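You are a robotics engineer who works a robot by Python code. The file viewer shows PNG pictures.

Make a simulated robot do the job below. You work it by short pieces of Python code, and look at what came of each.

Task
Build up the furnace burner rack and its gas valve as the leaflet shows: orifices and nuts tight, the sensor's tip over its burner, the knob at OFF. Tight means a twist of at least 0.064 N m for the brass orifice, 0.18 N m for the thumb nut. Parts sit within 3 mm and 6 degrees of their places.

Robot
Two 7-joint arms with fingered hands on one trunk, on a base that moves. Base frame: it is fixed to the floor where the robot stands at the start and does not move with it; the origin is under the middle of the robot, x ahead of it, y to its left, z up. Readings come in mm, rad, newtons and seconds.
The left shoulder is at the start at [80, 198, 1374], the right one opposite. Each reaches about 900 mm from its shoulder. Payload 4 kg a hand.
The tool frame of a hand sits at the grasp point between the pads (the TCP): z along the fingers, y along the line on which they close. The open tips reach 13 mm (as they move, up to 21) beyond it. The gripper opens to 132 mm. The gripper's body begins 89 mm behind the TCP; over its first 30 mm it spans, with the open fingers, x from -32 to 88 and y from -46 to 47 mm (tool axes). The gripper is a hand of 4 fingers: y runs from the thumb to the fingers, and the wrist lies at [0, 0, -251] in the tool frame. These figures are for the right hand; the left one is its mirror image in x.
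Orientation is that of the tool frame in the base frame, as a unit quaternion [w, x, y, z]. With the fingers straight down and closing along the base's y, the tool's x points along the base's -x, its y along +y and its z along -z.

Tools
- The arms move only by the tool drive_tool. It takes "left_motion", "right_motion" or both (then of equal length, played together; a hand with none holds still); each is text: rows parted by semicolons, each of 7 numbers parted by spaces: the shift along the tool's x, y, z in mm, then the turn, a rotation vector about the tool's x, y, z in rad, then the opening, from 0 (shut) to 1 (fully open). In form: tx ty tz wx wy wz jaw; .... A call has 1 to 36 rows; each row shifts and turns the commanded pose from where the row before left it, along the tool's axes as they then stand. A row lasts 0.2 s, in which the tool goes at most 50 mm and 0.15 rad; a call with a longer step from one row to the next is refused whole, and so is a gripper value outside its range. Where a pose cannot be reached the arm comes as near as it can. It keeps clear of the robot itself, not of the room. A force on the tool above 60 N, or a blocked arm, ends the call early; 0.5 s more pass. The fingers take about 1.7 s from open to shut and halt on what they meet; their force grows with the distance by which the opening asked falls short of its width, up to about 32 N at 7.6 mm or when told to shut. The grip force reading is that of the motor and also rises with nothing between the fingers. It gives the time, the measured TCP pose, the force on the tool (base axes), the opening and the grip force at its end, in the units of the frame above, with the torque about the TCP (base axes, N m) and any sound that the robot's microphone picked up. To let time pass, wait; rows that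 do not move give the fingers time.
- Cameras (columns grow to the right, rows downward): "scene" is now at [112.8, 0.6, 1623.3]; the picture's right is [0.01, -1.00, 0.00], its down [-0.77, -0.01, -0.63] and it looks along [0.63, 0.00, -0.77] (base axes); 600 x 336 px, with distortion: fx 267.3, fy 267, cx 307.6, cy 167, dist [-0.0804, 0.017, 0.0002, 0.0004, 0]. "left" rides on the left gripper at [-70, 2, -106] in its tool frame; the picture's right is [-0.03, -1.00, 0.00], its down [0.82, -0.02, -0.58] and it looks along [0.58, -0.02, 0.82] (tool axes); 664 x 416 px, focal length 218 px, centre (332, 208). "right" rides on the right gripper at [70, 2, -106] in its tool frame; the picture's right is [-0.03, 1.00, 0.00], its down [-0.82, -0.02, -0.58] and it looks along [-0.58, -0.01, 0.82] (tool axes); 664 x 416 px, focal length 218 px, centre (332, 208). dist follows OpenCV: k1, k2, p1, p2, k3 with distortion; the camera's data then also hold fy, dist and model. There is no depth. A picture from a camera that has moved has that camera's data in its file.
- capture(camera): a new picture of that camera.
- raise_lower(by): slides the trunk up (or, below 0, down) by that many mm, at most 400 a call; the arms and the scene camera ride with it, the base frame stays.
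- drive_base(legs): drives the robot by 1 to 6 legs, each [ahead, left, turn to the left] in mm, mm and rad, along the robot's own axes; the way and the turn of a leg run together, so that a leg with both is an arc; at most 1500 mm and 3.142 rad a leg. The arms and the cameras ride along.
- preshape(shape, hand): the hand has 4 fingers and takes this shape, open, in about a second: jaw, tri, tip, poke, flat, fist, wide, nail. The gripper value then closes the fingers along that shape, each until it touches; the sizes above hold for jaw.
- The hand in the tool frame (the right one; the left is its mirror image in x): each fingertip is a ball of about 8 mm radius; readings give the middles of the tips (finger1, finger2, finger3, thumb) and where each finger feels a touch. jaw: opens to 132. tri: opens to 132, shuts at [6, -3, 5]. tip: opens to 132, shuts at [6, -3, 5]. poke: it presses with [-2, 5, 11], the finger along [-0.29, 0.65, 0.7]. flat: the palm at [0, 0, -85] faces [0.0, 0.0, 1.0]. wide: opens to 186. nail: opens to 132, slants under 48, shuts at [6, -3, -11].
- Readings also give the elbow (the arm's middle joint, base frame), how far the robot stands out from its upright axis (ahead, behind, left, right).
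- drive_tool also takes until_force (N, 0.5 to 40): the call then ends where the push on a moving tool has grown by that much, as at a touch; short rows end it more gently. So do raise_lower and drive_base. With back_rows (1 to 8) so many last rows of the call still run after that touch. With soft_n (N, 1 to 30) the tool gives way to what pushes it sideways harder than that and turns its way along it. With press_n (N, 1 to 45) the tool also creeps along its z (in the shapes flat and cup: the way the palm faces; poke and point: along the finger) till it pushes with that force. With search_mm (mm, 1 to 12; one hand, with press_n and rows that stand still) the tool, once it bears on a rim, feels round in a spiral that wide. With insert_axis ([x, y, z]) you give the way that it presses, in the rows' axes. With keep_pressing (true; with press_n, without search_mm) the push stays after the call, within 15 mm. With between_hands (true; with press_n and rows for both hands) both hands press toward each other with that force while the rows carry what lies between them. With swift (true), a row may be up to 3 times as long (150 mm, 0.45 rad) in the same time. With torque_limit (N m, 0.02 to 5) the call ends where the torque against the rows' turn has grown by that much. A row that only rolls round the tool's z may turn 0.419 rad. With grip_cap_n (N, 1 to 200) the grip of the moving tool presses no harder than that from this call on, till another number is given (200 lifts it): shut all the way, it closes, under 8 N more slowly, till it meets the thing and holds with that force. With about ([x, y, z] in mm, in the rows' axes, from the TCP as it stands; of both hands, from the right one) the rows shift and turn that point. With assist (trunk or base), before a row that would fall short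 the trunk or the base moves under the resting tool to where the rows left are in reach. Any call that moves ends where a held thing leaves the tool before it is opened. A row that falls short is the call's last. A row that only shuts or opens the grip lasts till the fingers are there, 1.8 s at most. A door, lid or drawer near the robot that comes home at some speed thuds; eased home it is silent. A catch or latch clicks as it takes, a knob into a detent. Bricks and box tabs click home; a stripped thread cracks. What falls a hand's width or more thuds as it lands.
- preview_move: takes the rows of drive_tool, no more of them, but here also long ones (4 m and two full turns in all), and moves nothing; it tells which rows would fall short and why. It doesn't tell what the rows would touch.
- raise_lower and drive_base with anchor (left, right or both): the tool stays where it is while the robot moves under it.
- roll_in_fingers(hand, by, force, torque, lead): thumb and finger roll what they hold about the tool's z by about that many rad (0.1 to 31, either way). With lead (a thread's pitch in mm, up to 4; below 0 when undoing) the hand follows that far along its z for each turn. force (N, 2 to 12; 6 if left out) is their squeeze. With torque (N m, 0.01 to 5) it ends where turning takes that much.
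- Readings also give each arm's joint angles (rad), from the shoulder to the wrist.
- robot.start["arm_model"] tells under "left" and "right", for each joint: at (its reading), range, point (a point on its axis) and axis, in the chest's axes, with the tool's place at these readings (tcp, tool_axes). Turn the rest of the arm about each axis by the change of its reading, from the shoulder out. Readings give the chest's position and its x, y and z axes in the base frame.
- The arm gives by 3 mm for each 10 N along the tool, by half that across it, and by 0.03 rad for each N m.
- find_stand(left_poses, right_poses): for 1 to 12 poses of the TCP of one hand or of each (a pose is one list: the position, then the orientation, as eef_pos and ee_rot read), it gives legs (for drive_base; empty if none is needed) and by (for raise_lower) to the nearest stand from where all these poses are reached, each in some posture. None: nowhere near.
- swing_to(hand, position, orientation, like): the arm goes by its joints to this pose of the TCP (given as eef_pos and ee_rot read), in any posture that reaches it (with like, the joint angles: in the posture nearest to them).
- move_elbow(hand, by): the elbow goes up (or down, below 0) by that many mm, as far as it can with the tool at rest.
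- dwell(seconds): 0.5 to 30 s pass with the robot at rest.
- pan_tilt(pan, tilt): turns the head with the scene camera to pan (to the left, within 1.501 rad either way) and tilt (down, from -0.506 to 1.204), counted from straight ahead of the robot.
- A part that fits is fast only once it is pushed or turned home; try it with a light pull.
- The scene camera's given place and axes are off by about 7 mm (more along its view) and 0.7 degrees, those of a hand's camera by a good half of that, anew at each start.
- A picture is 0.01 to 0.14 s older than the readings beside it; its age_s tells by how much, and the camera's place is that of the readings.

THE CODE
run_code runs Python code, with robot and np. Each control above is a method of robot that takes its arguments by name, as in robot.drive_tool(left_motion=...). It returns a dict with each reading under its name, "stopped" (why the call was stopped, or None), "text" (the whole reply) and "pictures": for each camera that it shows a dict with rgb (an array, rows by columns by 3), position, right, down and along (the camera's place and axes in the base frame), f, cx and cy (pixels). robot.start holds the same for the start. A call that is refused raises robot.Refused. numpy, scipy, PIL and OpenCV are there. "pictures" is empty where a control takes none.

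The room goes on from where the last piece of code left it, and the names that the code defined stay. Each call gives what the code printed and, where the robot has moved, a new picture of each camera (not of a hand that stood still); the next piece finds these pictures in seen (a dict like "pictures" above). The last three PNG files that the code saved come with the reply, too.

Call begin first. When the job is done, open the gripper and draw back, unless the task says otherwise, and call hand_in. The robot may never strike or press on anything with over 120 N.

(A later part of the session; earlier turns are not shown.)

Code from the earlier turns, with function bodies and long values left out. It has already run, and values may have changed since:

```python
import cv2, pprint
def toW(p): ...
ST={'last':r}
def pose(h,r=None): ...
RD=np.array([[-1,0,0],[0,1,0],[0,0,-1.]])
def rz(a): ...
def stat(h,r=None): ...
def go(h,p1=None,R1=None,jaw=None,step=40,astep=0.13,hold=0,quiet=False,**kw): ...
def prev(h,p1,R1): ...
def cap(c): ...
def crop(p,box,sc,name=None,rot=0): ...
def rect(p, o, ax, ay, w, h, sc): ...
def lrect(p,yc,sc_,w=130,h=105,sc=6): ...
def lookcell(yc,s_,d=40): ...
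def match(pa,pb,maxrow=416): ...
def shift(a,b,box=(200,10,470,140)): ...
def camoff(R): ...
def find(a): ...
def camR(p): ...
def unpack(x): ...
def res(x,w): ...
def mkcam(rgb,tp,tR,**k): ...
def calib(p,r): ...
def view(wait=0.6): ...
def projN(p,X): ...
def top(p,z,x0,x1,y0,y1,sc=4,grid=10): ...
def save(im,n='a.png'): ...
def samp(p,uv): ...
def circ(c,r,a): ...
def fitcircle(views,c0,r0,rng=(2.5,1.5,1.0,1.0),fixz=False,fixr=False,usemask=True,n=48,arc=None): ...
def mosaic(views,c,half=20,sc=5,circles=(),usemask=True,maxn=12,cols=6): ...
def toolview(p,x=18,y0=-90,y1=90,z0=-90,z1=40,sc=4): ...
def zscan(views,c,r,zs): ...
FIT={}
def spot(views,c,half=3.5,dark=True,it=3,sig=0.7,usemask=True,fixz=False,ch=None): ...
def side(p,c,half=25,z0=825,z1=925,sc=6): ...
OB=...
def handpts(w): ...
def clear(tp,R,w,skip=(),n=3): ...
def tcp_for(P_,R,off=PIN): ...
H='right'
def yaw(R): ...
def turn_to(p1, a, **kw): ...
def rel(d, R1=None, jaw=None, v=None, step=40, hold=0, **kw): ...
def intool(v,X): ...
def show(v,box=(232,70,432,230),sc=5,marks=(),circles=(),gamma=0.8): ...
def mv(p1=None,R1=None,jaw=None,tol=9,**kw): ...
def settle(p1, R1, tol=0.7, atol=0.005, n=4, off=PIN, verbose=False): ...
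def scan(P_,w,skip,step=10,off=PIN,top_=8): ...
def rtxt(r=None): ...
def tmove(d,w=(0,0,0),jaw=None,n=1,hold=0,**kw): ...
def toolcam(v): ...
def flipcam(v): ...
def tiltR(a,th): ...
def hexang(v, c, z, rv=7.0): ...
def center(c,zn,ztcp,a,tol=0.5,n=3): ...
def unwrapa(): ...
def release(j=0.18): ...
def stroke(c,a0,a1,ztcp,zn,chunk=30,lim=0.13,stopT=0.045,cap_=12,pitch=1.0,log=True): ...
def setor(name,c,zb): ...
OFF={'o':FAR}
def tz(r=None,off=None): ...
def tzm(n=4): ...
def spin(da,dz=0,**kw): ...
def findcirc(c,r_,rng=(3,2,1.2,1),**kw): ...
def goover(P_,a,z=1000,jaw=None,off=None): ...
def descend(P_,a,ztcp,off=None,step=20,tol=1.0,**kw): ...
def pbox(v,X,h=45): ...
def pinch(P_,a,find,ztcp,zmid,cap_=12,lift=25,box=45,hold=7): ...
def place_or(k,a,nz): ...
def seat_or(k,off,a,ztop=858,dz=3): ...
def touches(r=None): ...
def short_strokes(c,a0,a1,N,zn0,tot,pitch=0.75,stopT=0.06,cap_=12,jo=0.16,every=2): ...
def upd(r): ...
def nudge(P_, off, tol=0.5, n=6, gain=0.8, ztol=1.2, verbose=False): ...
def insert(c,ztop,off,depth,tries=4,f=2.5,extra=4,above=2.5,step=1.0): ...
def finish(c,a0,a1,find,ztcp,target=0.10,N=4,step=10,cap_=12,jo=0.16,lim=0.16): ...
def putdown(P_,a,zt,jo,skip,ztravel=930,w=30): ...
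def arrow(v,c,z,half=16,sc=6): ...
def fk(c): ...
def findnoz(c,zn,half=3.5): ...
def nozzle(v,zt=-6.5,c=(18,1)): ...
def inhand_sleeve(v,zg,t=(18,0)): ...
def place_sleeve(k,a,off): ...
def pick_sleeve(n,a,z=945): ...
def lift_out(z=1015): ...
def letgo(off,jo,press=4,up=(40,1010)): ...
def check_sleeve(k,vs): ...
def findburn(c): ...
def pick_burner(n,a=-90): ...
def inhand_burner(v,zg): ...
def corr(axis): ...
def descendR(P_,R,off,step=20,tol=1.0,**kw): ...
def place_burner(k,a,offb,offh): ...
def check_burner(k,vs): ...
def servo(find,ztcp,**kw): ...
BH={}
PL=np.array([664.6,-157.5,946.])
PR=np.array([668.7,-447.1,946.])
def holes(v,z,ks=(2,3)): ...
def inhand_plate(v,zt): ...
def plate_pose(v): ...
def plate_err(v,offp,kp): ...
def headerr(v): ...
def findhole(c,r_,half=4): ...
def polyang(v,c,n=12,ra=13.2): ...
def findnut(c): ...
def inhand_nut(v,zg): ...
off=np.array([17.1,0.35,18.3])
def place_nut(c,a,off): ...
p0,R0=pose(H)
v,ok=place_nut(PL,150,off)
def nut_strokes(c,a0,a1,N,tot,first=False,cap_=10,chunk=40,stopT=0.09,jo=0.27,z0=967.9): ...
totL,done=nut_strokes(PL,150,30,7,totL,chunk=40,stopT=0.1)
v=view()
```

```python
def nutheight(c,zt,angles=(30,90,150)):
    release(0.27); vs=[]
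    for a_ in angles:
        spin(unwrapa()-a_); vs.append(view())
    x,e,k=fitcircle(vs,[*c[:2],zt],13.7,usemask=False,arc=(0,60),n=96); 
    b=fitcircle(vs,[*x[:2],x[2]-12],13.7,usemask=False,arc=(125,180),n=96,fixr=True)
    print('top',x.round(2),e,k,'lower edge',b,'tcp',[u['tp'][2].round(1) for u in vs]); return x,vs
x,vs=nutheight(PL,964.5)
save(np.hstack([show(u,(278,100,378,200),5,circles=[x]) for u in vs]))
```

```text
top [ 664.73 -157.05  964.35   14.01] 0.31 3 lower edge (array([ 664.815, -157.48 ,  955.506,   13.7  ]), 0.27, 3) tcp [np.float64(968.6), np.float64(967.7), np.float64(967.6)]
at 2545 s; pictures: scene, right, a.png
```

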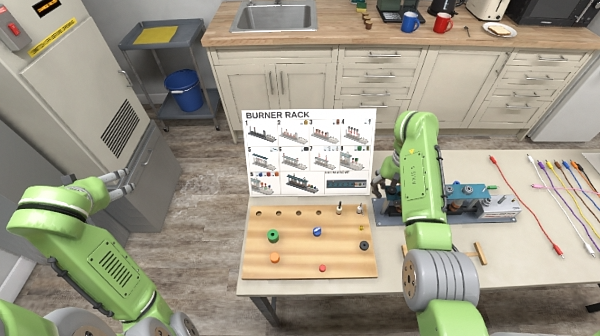

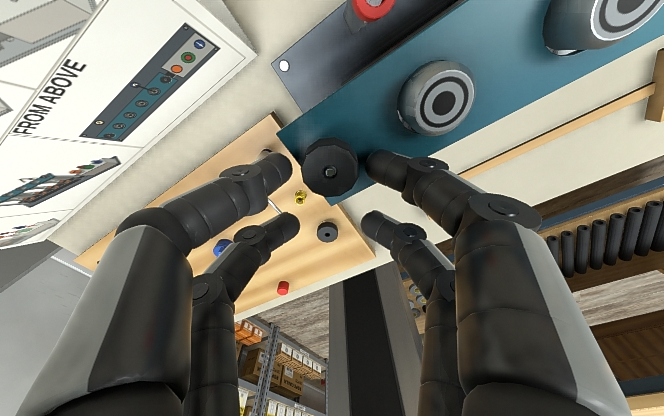

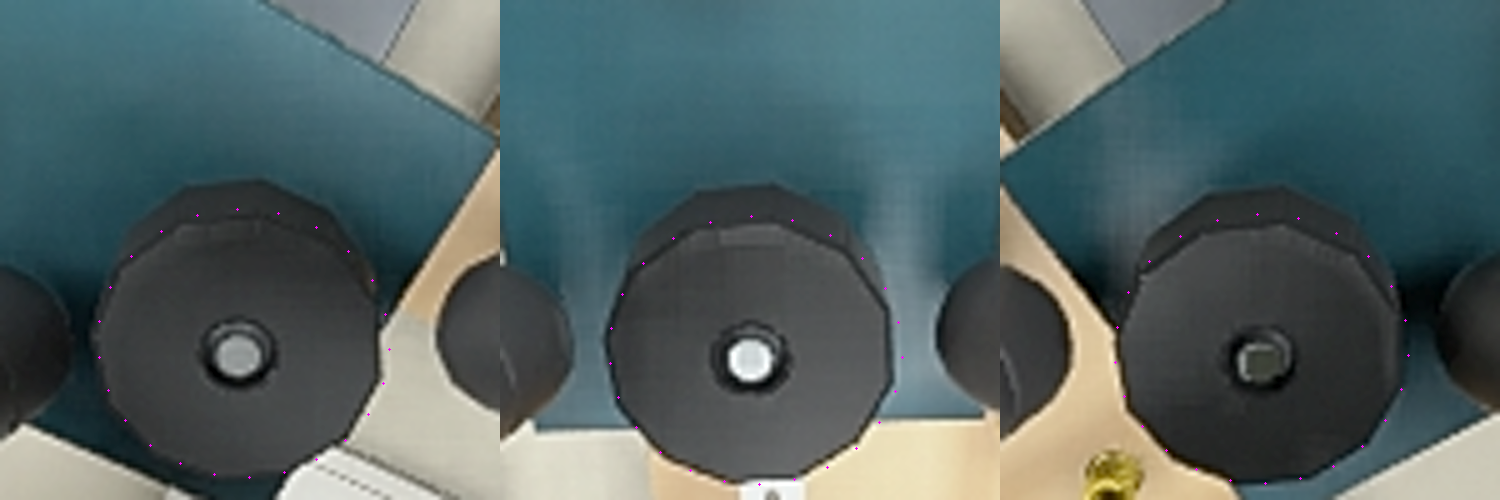

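```python
def nut_strokes(c,a0,a1,N,tot,first=False,cap_=10,chunk=40,stopT=0.1,jo=0.27,z0=967.9,pitch=0.8):
    for i in range(N):
        zt=z0-pitch*tot/360
        if not(first and i==0):
            release(jo); t1=touches(); r=spin(unwrapa()-a0); t2=touches(r)
            if t1 or t2: print('open touch',t1,t2)
            v,x,t=servo(findnut(np.array([*c[:2],zt])),max(967.6,zt+3.2),tol=0.7,n=2); print('  at',x.round(1),t.round(1))
            tmove([0,0,0],jaw=0,hold=6,grip_cap_n=cap_)
        while unwrapa()>a1+2:
            aa=unwrapa(); d=min(chunk,aa-a1); r=spin(d,0,torque_limit=0.2,rate=0.1); T,F=tzm(2); tot+=aa-unwrapa()
            print('tot %.0f a %.0f T %.3f F %s'%(tot,unwrapa(),T,F),r['stopped'] or '',[k for k,q in enumerate(touches() or []) if q])
            if T>stopT or r['stopped'] or np.linalg.norm(F)>12: return tot,True
    return tot,False
totL,done=nut_strokes(PL,150,30,5,totL); print(done)
v=view(); save(show(v,(278,100,378,200),6))
```

```text
at [ 664.3 -156.9  965. ] [18.2  0.4  4.2]
tot 1357 a 110 T 0.016 F [0.5 0.  0. ]  [0, 3]
tot 1397 a 70 T 0.028 F [-0.1 -1.2 -0.1]  [0, 3]
tot 1437 a 30 T 0.047 F [-1.9 -0.1 -0. ]  [0, 3]
  at [ 663.8 -156.6  964.7] [18.1  0.3  3.2]
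tot 1477 a 110 T 0.071 F [ 1.8 -1.1  0.5]  [0, 3]
tot 1517 a 71 T 0.104 F [ 0.4 -0.9 -0.1]  [0, 3]
True
at 2575 s; pictures: scene, right, a.png
```

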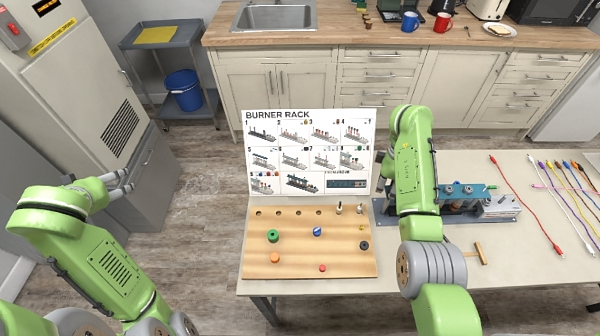

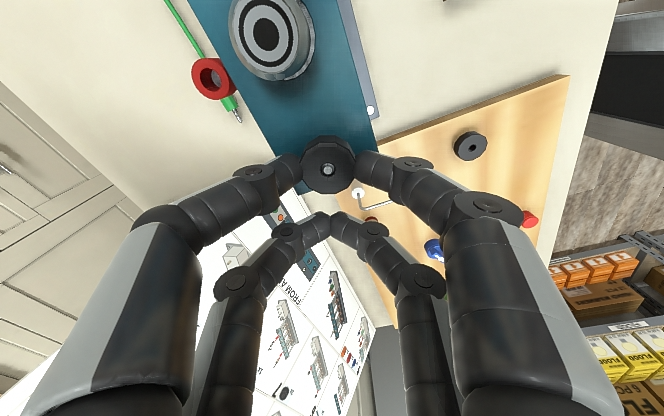

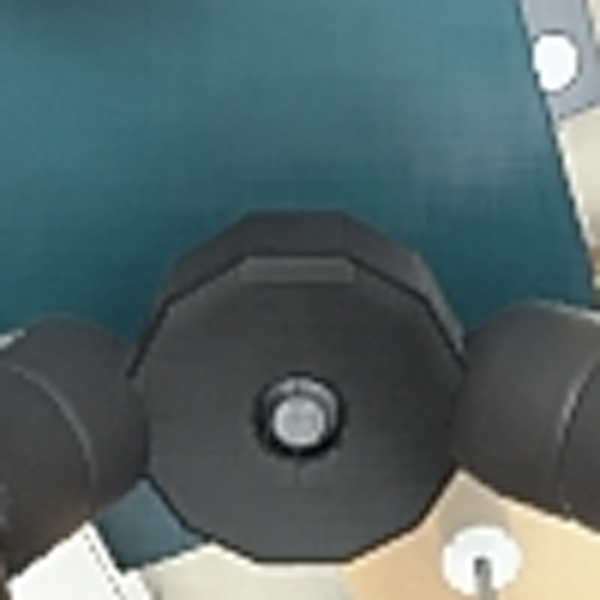

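```python
def finish_nut(c,a0,a1,target=0.26,N=3,cap_=32,zt=964.6):
    for i in range(N):
        release(0.27); spin(unwrapa()-a0)
        v,x,t=servo(findnut(np.array([*c[:2],zt])),967.7,tol=0.7,n=2)
        tmove([0,0,0],jaw=0,hold=10,grip_cap_n=cap_); T=0; print('grip',ST['last']['right_gripper_force'],tzm(3))
        while unwrapa()>a1+2:
            d=min(6 if T<target*0.6 else 4,unwrapa()-a1); r=spin(d,rate=0.06); T,F=tzm(2 if T<0.18 else 4)
            print(' a %.0f T %.3f F %s'%(unwrapa(),T,F),r['stopped'] or '')
            if T>target:
                T,F=tzm(6); print('   mean',T,F,touches())
                if T>target-0.015: return True
            if np.linalg.norm(F)>12: return None
    return False
print(finish_nut(PL,130,60,N=1))
v=view(); save(show(v,(278,100,378,200),6))
```

```text
grip 31.6 (0.014, array([-0.3, -1.8, -0.3]))
 a 124 T 0.134 F [ 0.6 -0.9 -0.2] 
 a 118 T 0.114 F [-0.1 -0.6 -0.5] 
 a 112 T 0.174 F [ 1.  -2.3  0.1] 
 a 109 T 0.181 F [ 1.2 -2.5  0.1] 
 a 105 T 0.199 F [-0.6 -2.7  0.7] 
 a 101 T 0.203 F [ 1.5 -2.3 -0.3] 
 a 96 T 0.219 F [ 0.8 -2.4 -0.1] 
 a 92 T 0.229 F [ 0.7 -1.9  0.1] 
 a 89 T 0.230 F [ 1.2 -1.8  0.2] 
 a 84 T 0.248 F [ 1.3 -1.7  0.6] 
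 a 81 T 0.223 F [-1.8 -2.3 -0.1] 
 a 77 T 0.273 F [-1.4 -2.1  1.5] 
   mean 0.258 [-2.  -2.1  1.5] [[18.1, 14.0, 4.3], None, None, [19.5, -13.2, 5.2]]
True
at 2620 s; pictures: scene, right, a.png
```

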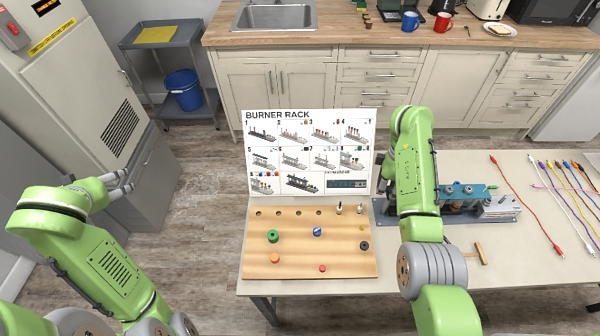

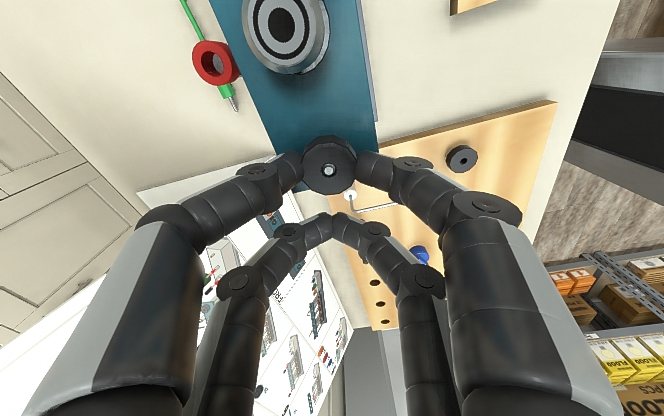

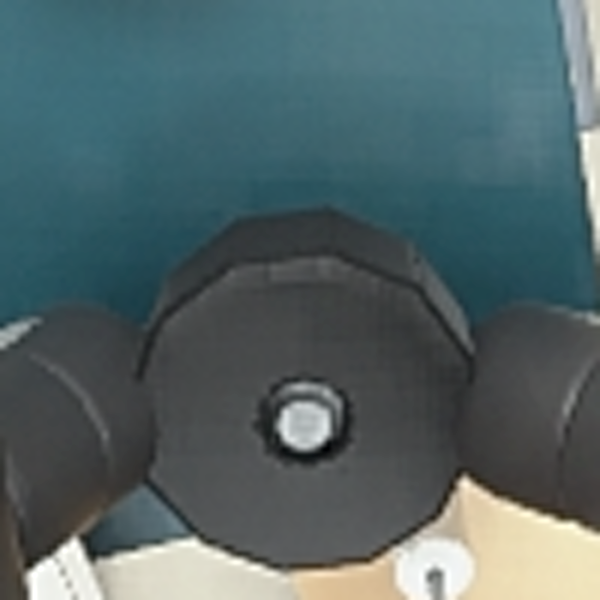

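```python
release(0.27); print(tzm(5))
tmove([0,0,-50],n=5); OB['nutL']=(*PL[:2],14,965)
turn_to([620,20,1010],120)
r=upd(robot.drive_base(legs=[[0,-130,0]])); stat(H); print(toW([*r['robot x, y, heading'][:2],0]),r['robot x, y, heading'][2])
c=np.array([*FIT['N2i'][:2],849.5]); a=165
mv([590,-70,950]); R=goover(c,a,z=945,jaw=0.27)
v=descend(c,a,890,step=30); x=findnut(c)(v); print(x,c)
save(top(v,849.5,x[0]-20,x[0]+20,x[1]-20,x[1]+20,16,0),'b.png')
```

```text
(-0.006, array([ 0.1, -0.3,  0. ]))
right t 2629.6 p [ 620.7 -111.9 1010.3] z [-0.003  0.003 -1.   ] y [-0.866 -0.501  0.001] F [0.6 0.8 0.2] T [ 0.02  0.04 -0.03] w 34.8 g 0.0 stop None
[109.887 -40.905   0.   ] 1.386
[542.408 -80.118 849.5  ] [543.768 -79.147 849.5  ]
at 2635 s; pictures: scene, right, left, b.png
```

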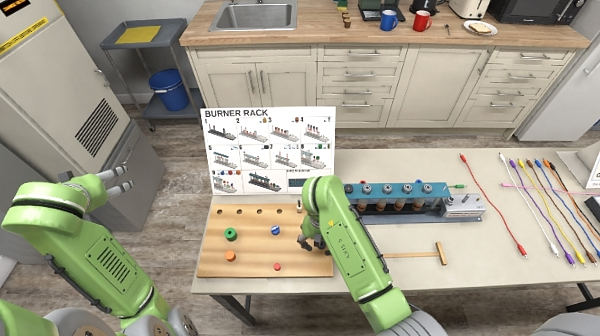

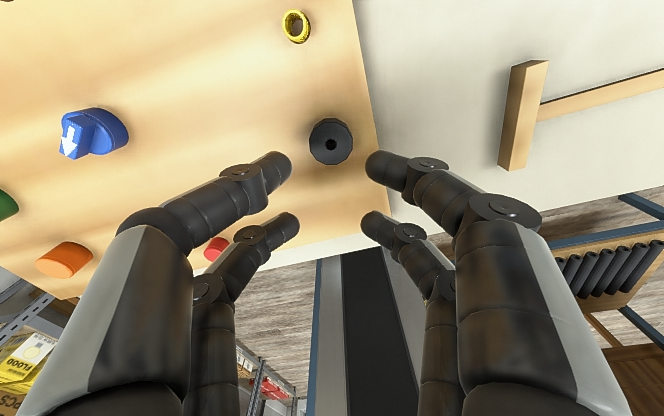

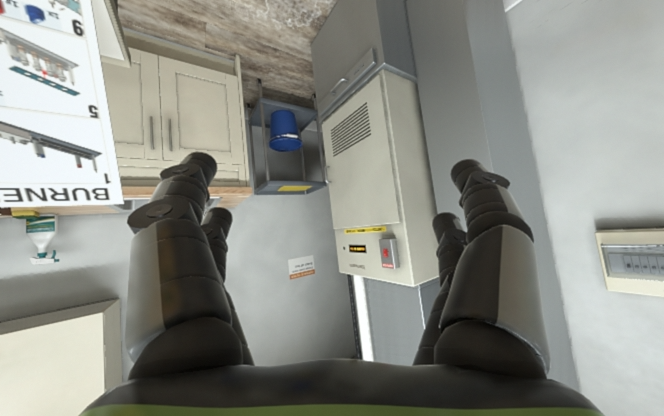

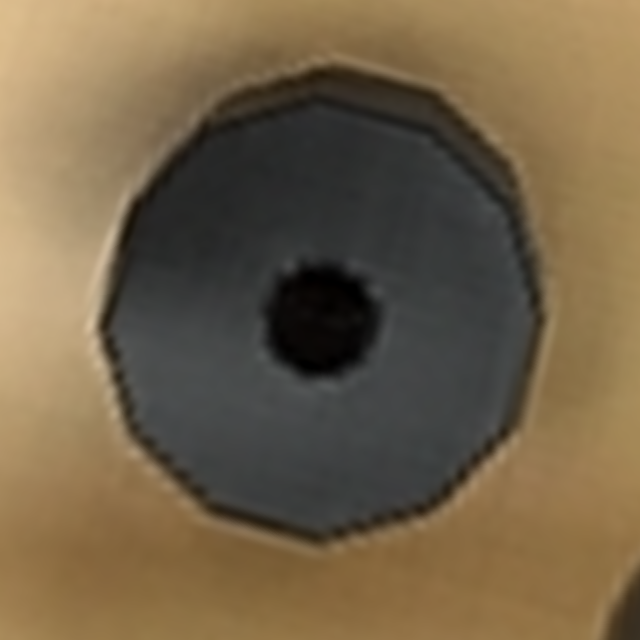

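```python
c[:2]=x[:2]
v,t,zg=pinch(c,a,findnut(c),852.3,875,cap_=14,box=55,lift=48); OB.pop('N2')
f=flipcam(v); x=fitcircle([f],[-18,0,849.5-zg],13.7,fixz=True,fixr=True,usemask=False,arc=(0,60),n=96)[0]; off=np.array([-x[0],x[1],zg-834.3]); print(off)
p0,R0=pose(H); mv([p0[0],p0[1],945],R0); mv([600,-80,1015],R0)
turn_to([640,-300,1020],60); 
a=-32; R=rz(a)@RD
vs=[]
for d in (22,20):
    turn_to(tcp_for([*PR[:2],1000],R,off)+R@[-d,0,0],a); vs.append(view())
    print(fitcircle([vs[-1]],[*PR[:2],966],2.2,rng=(3,2,1.2,1),fixz=True,fixr=True,usemask=False),fitcircle([vs[-1]],BH[4],4.4,rng=(3,2,1.2,1),fixz=True,fixr=True,usemask=False),BH[4])
save(show(vs[-1],(250,60,450,200),5,marks=[[*PR[:2],966],BH[4]]),'b.png')
```

```text
servo [543.5 -79.2 849.5] [-0.4 -1. ] -0.7
  servo [543.  -79.4 849.5] [-0.5 -0.3] 0.3
  servo [543.7 -78.9 849.5] [-0.   0.4] 0.5
touch None
grip 14.0 [[17.2, 16.0, 4.9], None, None, [19.0, -11.3, 5.8]] [526.44  -73.741 852.692]
[[18.1, 16.3, 5.9], None, None, [18.8, -11.0, 5.5]] 14.3
[17.587  2.217 18.392]
(array([ 669.29 , -447.608,  966.   ,    2.199]), 0.1, 1) (array([ 667.228, -393.206,  964.749,    4.401]), 0.11, 1) [ 667.23  -392.87   964.749]
(array([ 670.628, -447.943,  966.   ,    2.198]), 0.32, 1) (array([ 668.541, -393.419,  964.749,    4.402]), 0.2, 1) [ 667.23  -392.87   964.749]
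at 2662 s; pictures: scene, right, a.png, b.png
```

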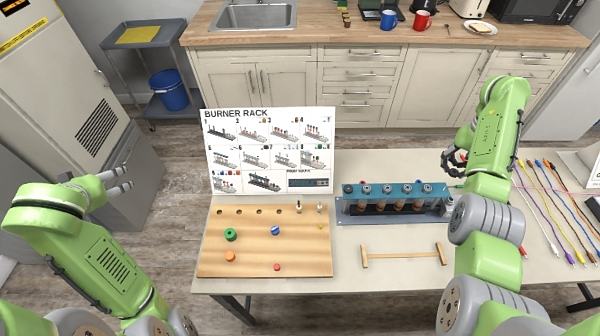

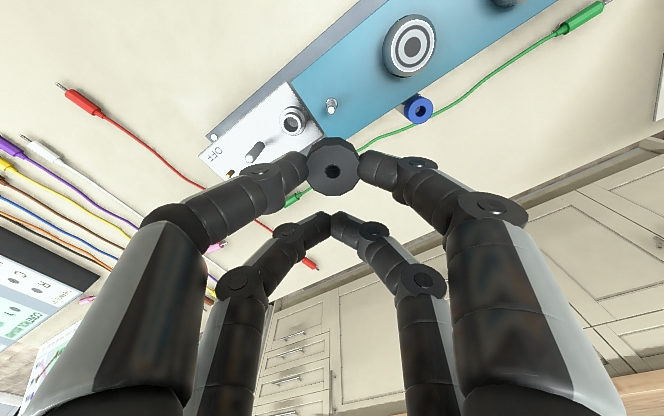

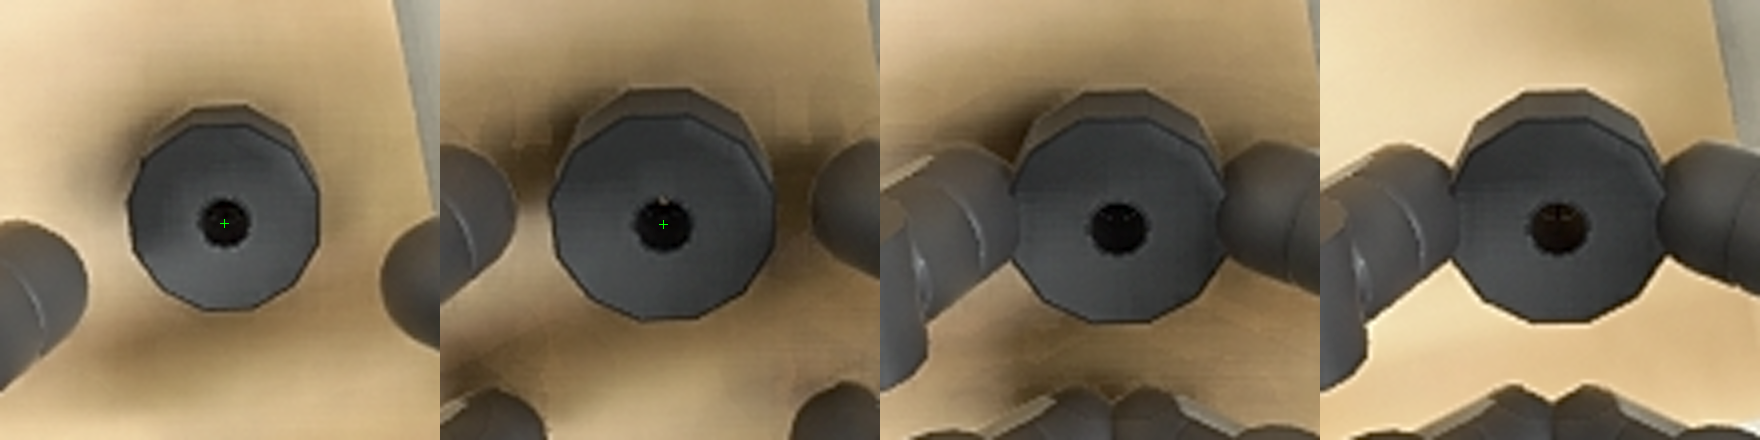

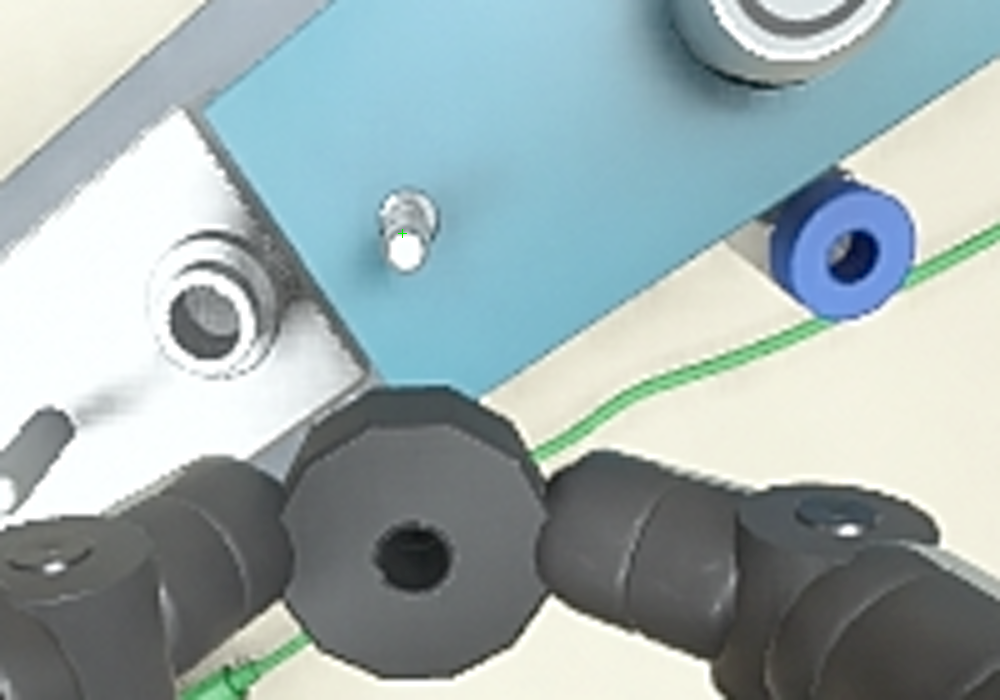

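```python
PR=np.array([669.3,-447.4,946.])
v,ok=place_nut(PR,-30,off); print(ok)
if ok:
    r=tmove([0,0,0],hold=8,press_n=2.5); v=view(); print('bottom',v['tp']+v['tR']@off,ST['last']['right_joint angles'])
```

```text
(array([ 670.135, -446.372,  966.   ,    2.2  ]), 0.09, 1) [17.747  4.274 34.553]
try 0 e [0.2 0.4 0.6] bottom [ 669.3 -447.3  953.6] F [-0.3 -0.2  1.3] True
True
bottom [ 669.231 -447.315  953.281] [0.421, 0.475, 0.555, 0.864, 2.21, 2.428, 0.74]
at 2678 s; pictures: scene, right, b.png
```

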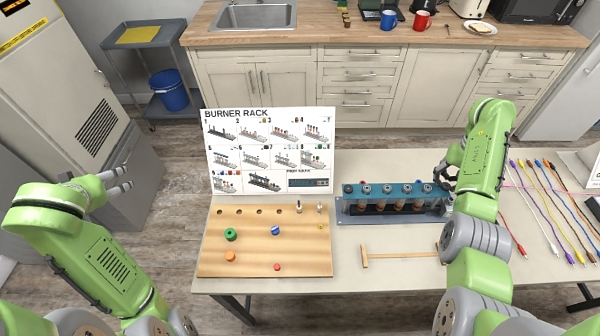

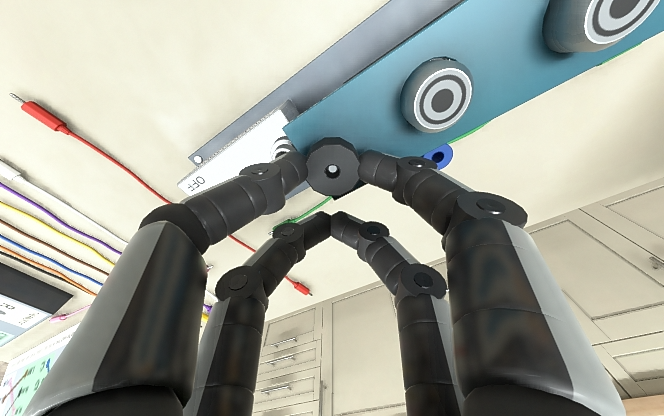

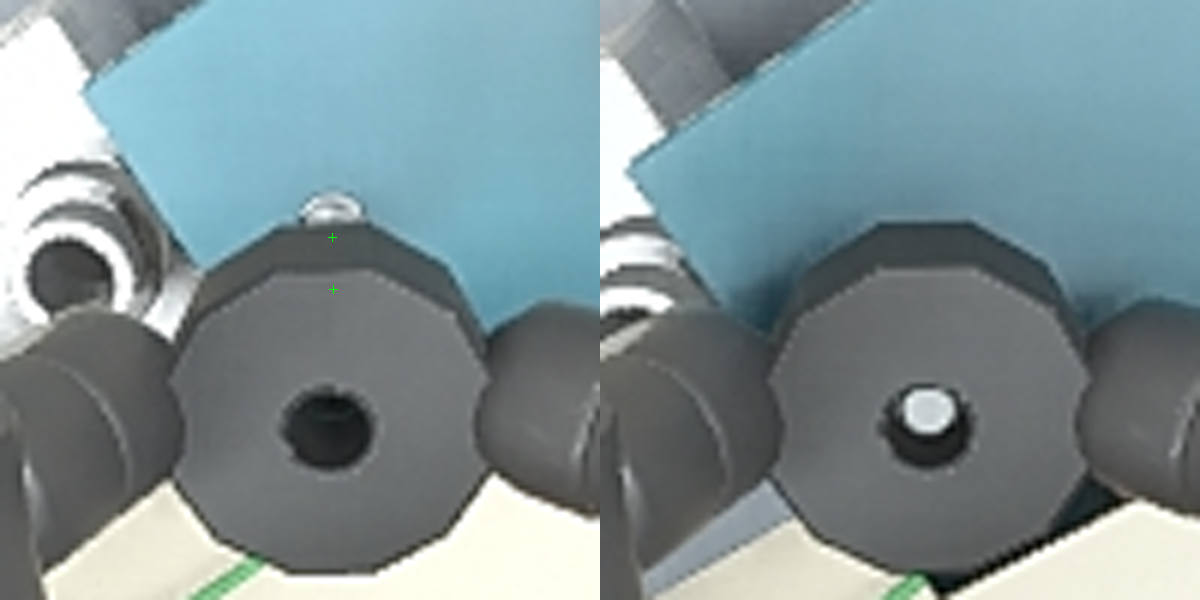

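```python
totR,done=nut_strokes(PR,-30,-60,1,0,first=True,z0=968.3)
if not done: totR,done=nut_strokes(PR,-30,-145,11,totR,chunk=58,z0=968.3,stopT=0.11)
print(done)
v=view(); save(show(v,(278,100,378,200),6))
```

```text
tot 30 a -60 T 0.062 F [ 1.7  0.1 -4.5]  [0, 3]
  at [ 669.2 -447.   968.2] [18.6  0.3  2.5]
tot 88 a -88 T 0.078 F [ 0.3 -1.3  0.7]  [0, 3]
tot 146 a -145 T 0.016 F [ 1.5 -2.7 -0.3]  [0, 3]
  at [ 669.1 -448.   968. ] [17.7 -0.2  2.8]
tot 204 a -88 T 0.041 F [-0.6 -1.6  0.1]  [0, 3]
tot 261 a -145 T 0.013 F [-0.8 -1.5  0.3]  [0, 3]
  at [ 669.9 -448.9  967.7] [17.5 -0.7  3.3]
tot 319 a -88 T 0.029 F [0.1 1.3 0. ]  [0, 3]
tot 376 a -145 T 0.052 F [-0.8  2.3  0.1]  [0, 3]
  at [ 669.2 -448.8  967.5] [18.2  0.1  3.7]
tot 434 a -88 T 0.008 F [-1.4 -1.8 -0. ]  [0, 3]
tot 491 a -145 T 0.030 F [-2.5 -2.   0.3]  [0, 3]
  at [ 668.7 -448.2  967.2] [18.6  0.6  2.5]
tot 548 a -88 T 0.069 F [ 0.6 -0.9  0.5]  [0, 3]
tot 606 a -145 T 0.052 F [-1.6 -2.1  0.4]  [0, 3]
  at [ 669.7 -447.6  967. ] [18.1  0.4  3.9]
tot 664 a -88 T 0.043 F [0.9 0.5 0. ]  [0, 3]
tot 720 a -145 T 0.037 F [ 0.9 -1.  -0.5]  [0, 3]
  at [ 669.6 -447.1  966.7] [18.2  0.2  3.1]
tot 778 a -88 T 0.034 F [-0.1 -1.2 -0.3]  [0, 3]
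tot 835 a -145 T 0.027 F [ 0.2 -1.3  0.1]  [0, 3]
  at [ 669.5 -447.7  966.4] [18.1  0.3  4.1]
tot 893 a -88 T 0.014 F [ 1.5 -1.1 -0.3]  [0, 3]
tot 949 a -145 T 0.012 F [ 1.1 -1.  -0. ]  [0, 3]
  at [ 669.1 -447.9  966.2] [18.   0.2  2.6]
tot 1007 a -88 T 0.028 F [0.8 0.2 0. ]  [0, 3]
tot 1064 a -145 T 0.019 F [ 1.1 -1.4 -0.2]  [0, 3]
  at [ 669.5 -448.1  965.9] [18.6 -0.2  3. ]
tot 1122 a -88 T 0.032 F [0.6 0.4 0.3]  [0, 3]
tot 1179 a -145 T -0.035 F [ 0.4 -1.6 -1. ]  [0, 3]
  at [ 669.4 -447.6  965.7] [18.3 -0.7  3.2]
tot 1237 a -88 T 0.027 F [ 1.3  1.  -0.2]  [0, 3]
tot 1293 a -145 T 0.033 F [-0.1 -1.5  1.8]  [0, 3]
False
at 2855 s; pictures: scene, right, a.png
```

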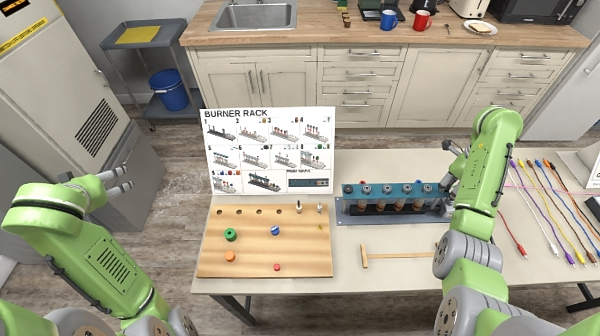

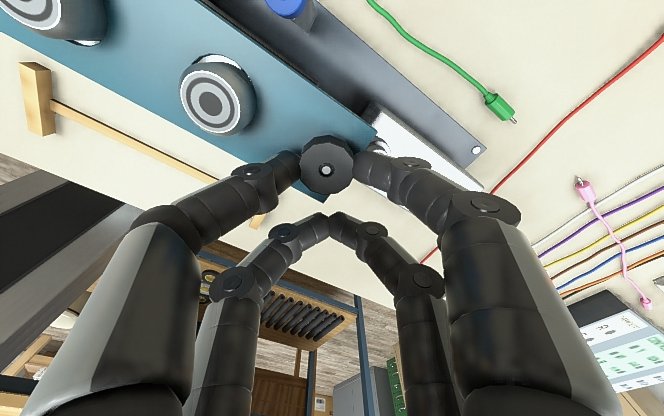

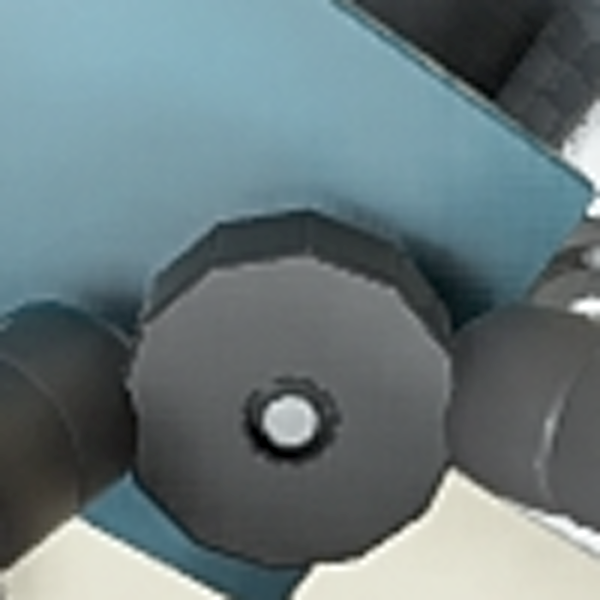

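```python
totR,done=nut_strokes(PR,-30,-145,4,totR,chunk=39,z0=968.3,stopT=0.095); print(done)
if done: print(finish_nut(PR,-45,-130,N=2))
v=view(); save(show(v,(278,100,378,200),6))
```

```text
at [ 669.1 -447.9  965.4] [18.2 -0.7  3.6]
tot 1332 a -69 T 0.009 F [1.9 1.6 0.3]  [0, 3]
tot 1371 a -108 T 0.008 F [-0.4 -0.7 -0. ]  [0, 3]
tot 1408 a -145 T 0.025 F [ 0.5  0.  -0.6]  [0, 3]
  at [ 669.5 -447.3  965.2] [18.2 -0.2  3.4]
tot 1447 a -69 T 0.013 F [ 0.7  0.7 -0.6]  [0, 3]
tot 1486 a -108 T 0.076 F [ 0.5 -1.1 -0.2]  [0, 3]
tot 1523 a -145 T 0.142 F [ 0.9  0.4 -0.4]  [0, 3]
True
grip 32.0 (-0.057, array([ 1.3, -2.4,  0. ]))
 a -51 T 0.136 F [-0.2 -3.   0. ] 
 a -57 T 0.130 F [-0.3 -2.2  0. ] 
 a -63 T 0.155 F [ 1.5 -2.  -0.4] 
 a -69 T 0.183 F [ 0.2 -1.5  0.3] 
 a -73 T 0.191 F [ 0.7 -2.3  0.2] 
 a -77 T 0.146 F [ 2.5 -3.1  0.1] 
 a -83 T 0.209 F [ 1.3 -2.  -0. ] 
 a -87 T 0.225 F [ 0.8 -1.2 -0.1] 
 a -90 T 0.238 F [ 1.3 -1.8  2.3] 
 a -94 T 0.260 F [ 2.1 -3.6  2.4] 
 a -98 T 0.290 F [ 0.4 -3.6  2.5] 
   mean 0.269 [ 0.2 -4.1  2.7] [[18.4, 13.5, 3.6], None, None, [17.7, -13.0, 5.0]]
True
at 2928 s; pictures: scene, right, a.png
```

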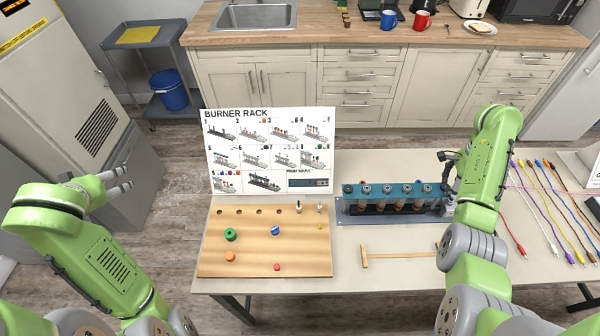

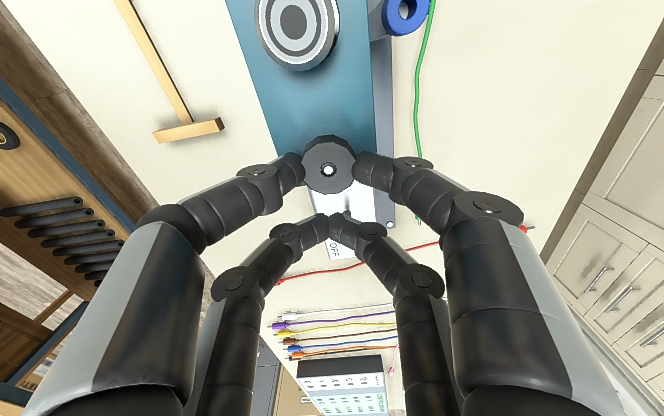

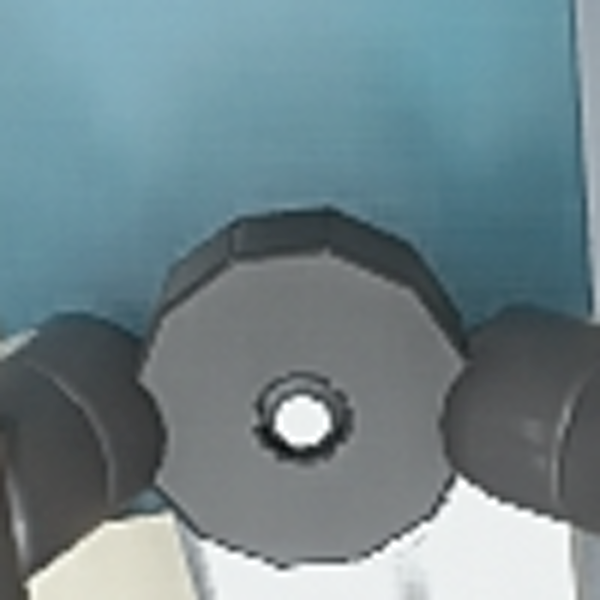

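```python
release(0.27); print(tzm(5))
tmove([0,0,-50],n=5); OB['nutR']=(*PR[:2],14,965)
for i,Y_ in enumerate(np.linspace(-167,-438,19)): OB['plate%d'%i]=(664.7+(-157.5-Y_)*0.0145,Y_,25,950)
for j,(X_,Y_) in enumerate([(643,-145),(686,-145),(647,-459),(691,-459)]): OB['platec%d'%j]=(X_,Y_,3.5,950)
VV=[]
for p_,a_ in [([665,-500,1010],-90),([665,-560,985],-90),([690,-540,990],0),([690,-580,960],0),([660,-560,990],90),([630,-540,990],170),([650,-570,965],170)]:
    turn_to(p_,a_,jaw=0.5); VV.append(view())
save(np.hstack([top(VV[2],872,630,710,-620,-450,5),]))
save(np.vstack([np.hstack([u['rgb'][:260,150:514] for u in VV[:4]]),np.hstack([u['rgb'][:260,150:514] for u in VV[3:7]])]),'b.png')
```

```text
(-0.008, array([-0.1,  0. , -0. ]))
at 2951 s; pictures: scene, right, a.png, b.png
```

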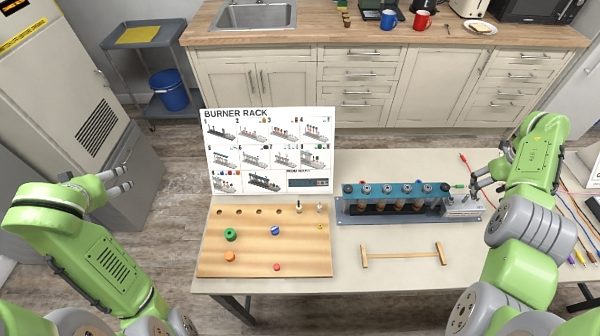

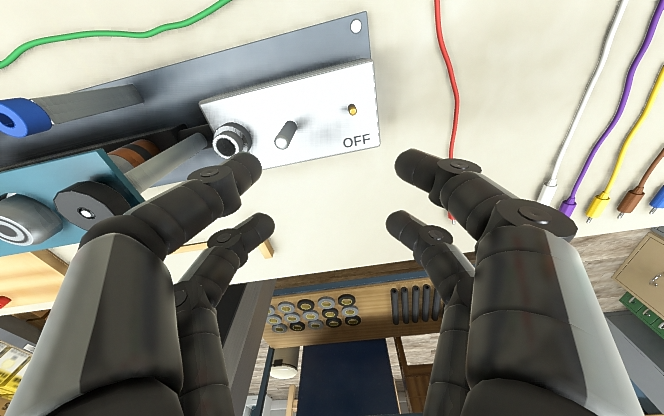

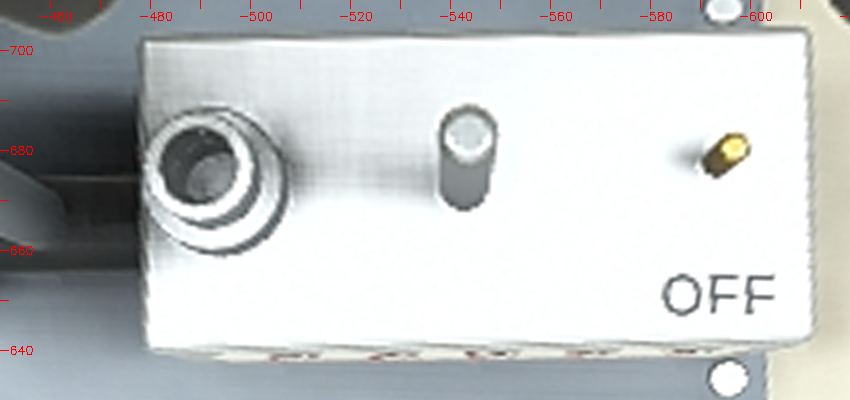

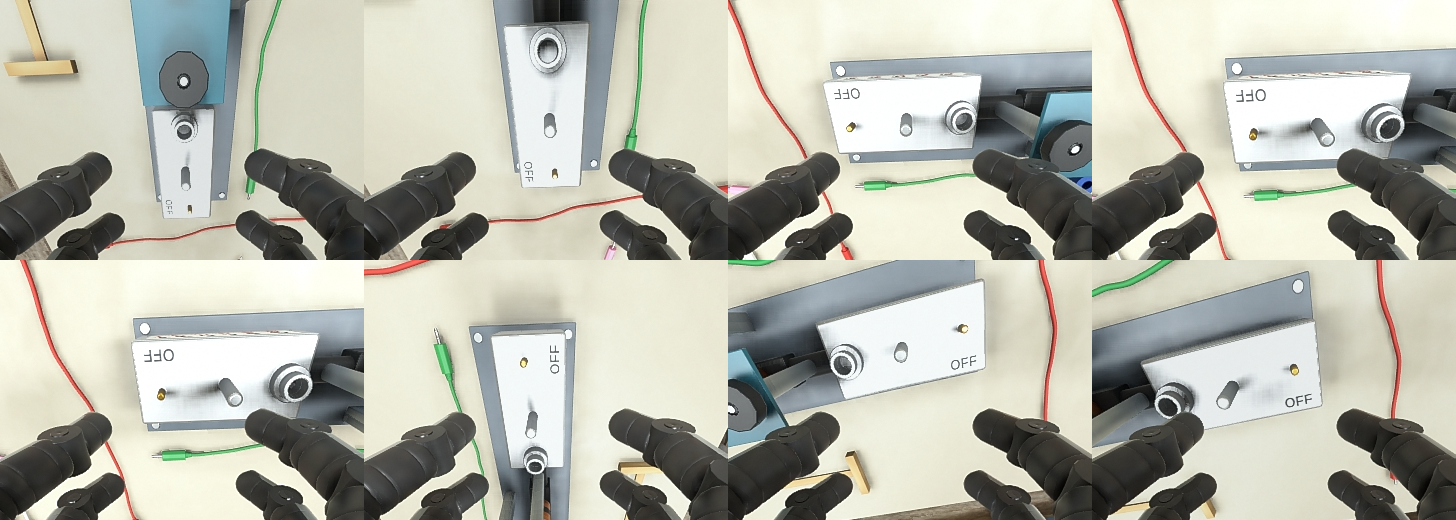

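```python
import inspect
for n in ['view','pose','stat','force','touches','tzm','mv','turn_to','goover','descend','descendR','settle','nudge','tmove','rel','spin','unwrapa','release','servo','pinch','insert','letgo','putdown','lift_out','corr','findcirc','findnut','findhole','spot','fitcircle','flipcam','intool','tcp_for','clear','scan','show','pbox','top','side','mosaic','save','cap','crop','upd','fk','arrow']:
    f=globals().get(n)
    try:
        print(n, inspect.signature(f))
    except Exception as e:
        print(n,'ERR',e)
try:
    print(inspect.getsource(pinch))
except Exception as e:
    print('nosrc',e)
print(OB.keys() if hasattr(OB,'keys') else OB)
print(OFF)
stat()
```

```text
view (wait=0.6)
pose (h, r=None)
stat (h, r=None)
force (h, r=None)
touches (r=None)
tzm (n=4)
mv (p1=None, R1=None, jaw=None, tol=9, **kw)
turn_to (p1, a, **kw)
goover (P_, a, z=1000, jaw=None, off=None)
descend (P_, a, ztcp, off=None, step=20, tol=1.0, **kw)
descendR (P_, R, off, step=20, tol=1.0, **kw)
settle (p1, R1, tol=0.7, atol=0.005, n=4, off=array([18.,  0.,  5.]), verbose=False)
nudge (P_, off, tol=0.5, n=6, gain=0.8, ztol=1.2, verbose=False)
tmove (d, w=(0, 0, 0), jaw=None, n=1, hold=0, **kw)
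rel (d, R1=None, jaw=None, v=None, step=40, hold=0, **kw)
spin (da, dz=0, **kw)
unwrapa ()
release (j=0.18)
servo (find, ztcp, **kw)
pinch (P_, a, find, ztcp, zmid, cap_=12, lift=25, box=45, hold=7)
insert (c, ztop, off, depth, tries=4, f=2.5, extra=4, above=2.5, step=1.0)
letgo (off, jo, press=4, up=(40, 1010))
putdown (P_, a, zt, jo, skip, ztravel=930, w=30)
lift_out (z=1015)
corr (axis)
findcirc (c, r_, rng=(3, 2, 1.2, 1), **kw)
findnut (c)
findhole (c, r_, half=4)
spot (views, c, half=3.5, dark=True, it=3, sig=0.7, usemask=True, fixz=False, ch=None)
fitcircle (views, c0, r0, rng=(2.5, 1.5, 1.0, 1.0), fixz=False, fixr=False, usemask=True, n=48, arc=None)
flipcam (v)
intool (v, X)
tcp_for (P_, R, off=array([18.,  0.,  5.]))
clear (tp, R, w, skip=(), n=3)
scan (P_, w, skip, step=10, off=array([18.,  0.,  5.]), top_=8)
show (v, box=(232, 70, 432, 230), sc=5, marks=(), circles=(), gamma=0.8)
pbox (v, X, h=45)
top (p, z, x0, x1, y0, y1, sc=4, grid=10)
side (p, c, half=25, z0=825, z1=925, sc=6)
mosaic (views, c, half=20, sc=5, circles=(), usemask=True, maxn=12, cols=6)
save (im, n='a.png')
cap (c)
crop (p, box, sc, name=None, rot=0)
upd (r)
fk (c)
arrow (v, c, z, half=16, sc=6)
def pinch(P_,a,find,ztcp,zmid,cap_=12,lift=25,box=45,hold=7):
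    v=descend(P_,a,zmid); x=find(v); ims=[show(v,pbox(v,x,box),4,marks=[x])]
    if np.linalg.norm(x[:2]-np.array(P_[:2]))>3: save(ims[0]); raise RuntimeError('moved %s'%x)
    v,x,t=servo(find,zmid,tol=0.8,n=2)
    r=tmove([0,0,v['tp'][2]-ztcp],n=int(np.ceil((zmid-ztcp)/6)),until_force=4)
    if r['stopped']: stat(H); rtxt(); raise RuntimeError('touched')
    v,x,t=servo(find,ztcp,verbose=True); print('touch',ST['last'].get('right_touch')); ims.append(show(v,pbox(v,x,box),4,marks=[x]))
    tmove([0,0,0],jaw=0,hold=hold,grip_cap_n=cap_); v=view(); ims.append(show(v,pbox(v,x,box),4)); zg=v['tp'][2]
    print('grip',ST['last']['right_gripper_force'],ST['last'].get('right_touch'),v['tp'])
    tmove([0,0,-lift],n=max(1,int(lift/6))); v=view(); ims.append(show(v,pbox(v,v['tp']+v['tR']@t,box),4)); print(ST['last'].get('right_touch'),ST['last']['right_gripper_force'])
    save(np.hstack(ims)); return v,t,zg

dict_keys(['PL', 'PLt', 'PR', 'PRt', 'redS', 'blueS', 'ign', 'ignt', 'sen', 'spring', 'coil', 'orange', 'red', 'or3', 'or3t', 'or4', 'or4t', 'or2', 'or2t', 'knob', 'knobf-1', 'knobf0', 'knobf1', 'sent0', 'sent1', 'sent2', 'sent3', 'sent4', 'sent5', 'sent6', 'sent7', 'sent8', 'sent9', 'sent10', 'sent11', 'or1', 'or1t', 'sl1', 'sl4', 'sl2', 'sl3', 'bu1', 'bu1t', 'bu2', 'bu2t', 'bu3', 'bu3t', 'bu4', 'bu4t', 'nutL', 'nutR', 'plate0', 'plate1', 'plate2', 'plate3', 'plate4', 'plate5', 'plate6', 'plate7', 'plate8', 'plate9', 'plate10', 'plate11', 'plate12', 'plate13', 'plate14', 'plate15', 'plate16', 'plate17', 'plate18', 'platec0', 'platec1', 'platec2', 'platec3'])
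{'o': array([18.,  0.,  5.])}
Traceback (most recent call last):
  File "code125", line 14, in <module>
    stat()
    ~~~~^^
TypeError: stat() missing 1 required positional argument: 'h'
at 2951 s; pictures: none, as the robot has not moved
```

```python
s=cap('scene'); crop(s,(0,0,600,336),2,'a.png')
```

```text
at 2951 s; pictures: a.png
```

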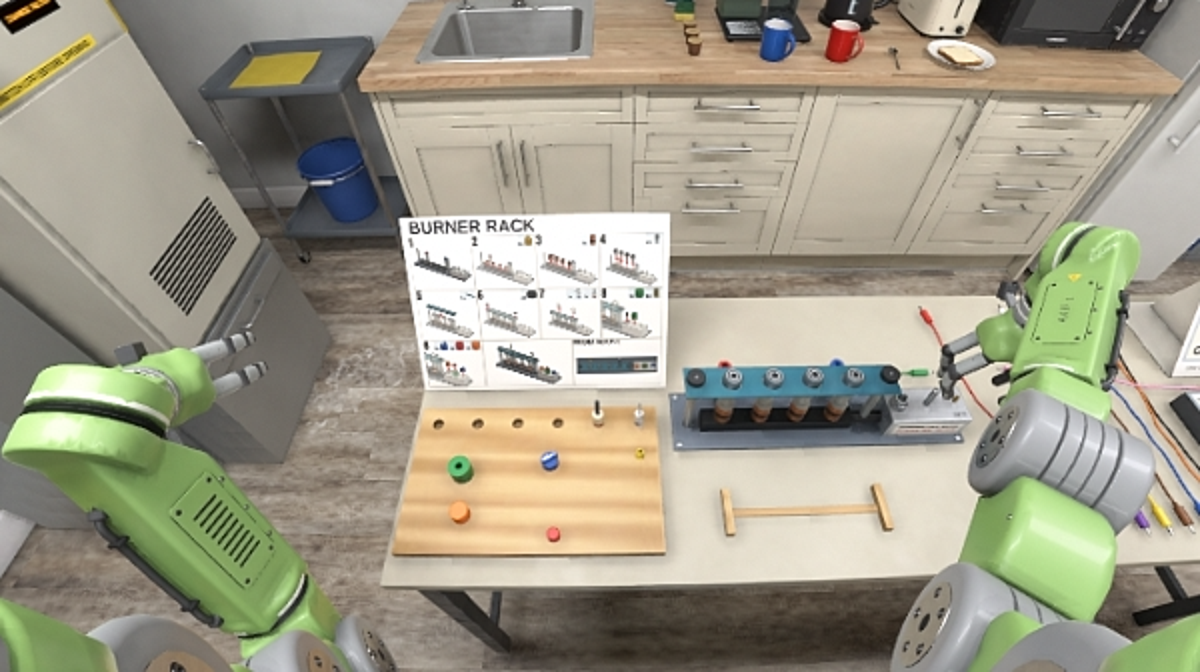

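```python
print(len(VV)); 
for i,p in enumerate(VV): print(i,p['position'].round(0),p['along'].round(2))
ims=[np.hstack([side(p,c,22,850,930,5) for p in VV[:6]]) for c in [(672,-493),(671,-543),(676,-593)]]
save(np.vstack(ims),'a.png')
save(np.vstack([np.hstack([cv2.resize(p['rgb'],(664,416)) for p in VV[i:i+2]]) for i in range(0,min(6,len(VV)//2*2),2)]),'b.png')
```

```text
7
0 [ 668. -436. 1103.] [-0.01 -0.57 -0.82]
1 [ 669. -497. 1075.] [-0.01 -0.57 -0.82]
2 [ 627. -539. 1083.] [ 0.57 -0.01 -0.82]
3 [ 626. -576. 1052.] [ 0.57 -0.01 -0.82]
4 [ 657. -625. 1081.] [ 0.02  0.58 -0.82]
5 [ 692. -552. 1083.] [-0.56  0.11 -0.82]
6 [ 711. -584. 1055.] [-0.56  0.11 -0.82]
at 2951 s; pictures: a.png, b.png
```

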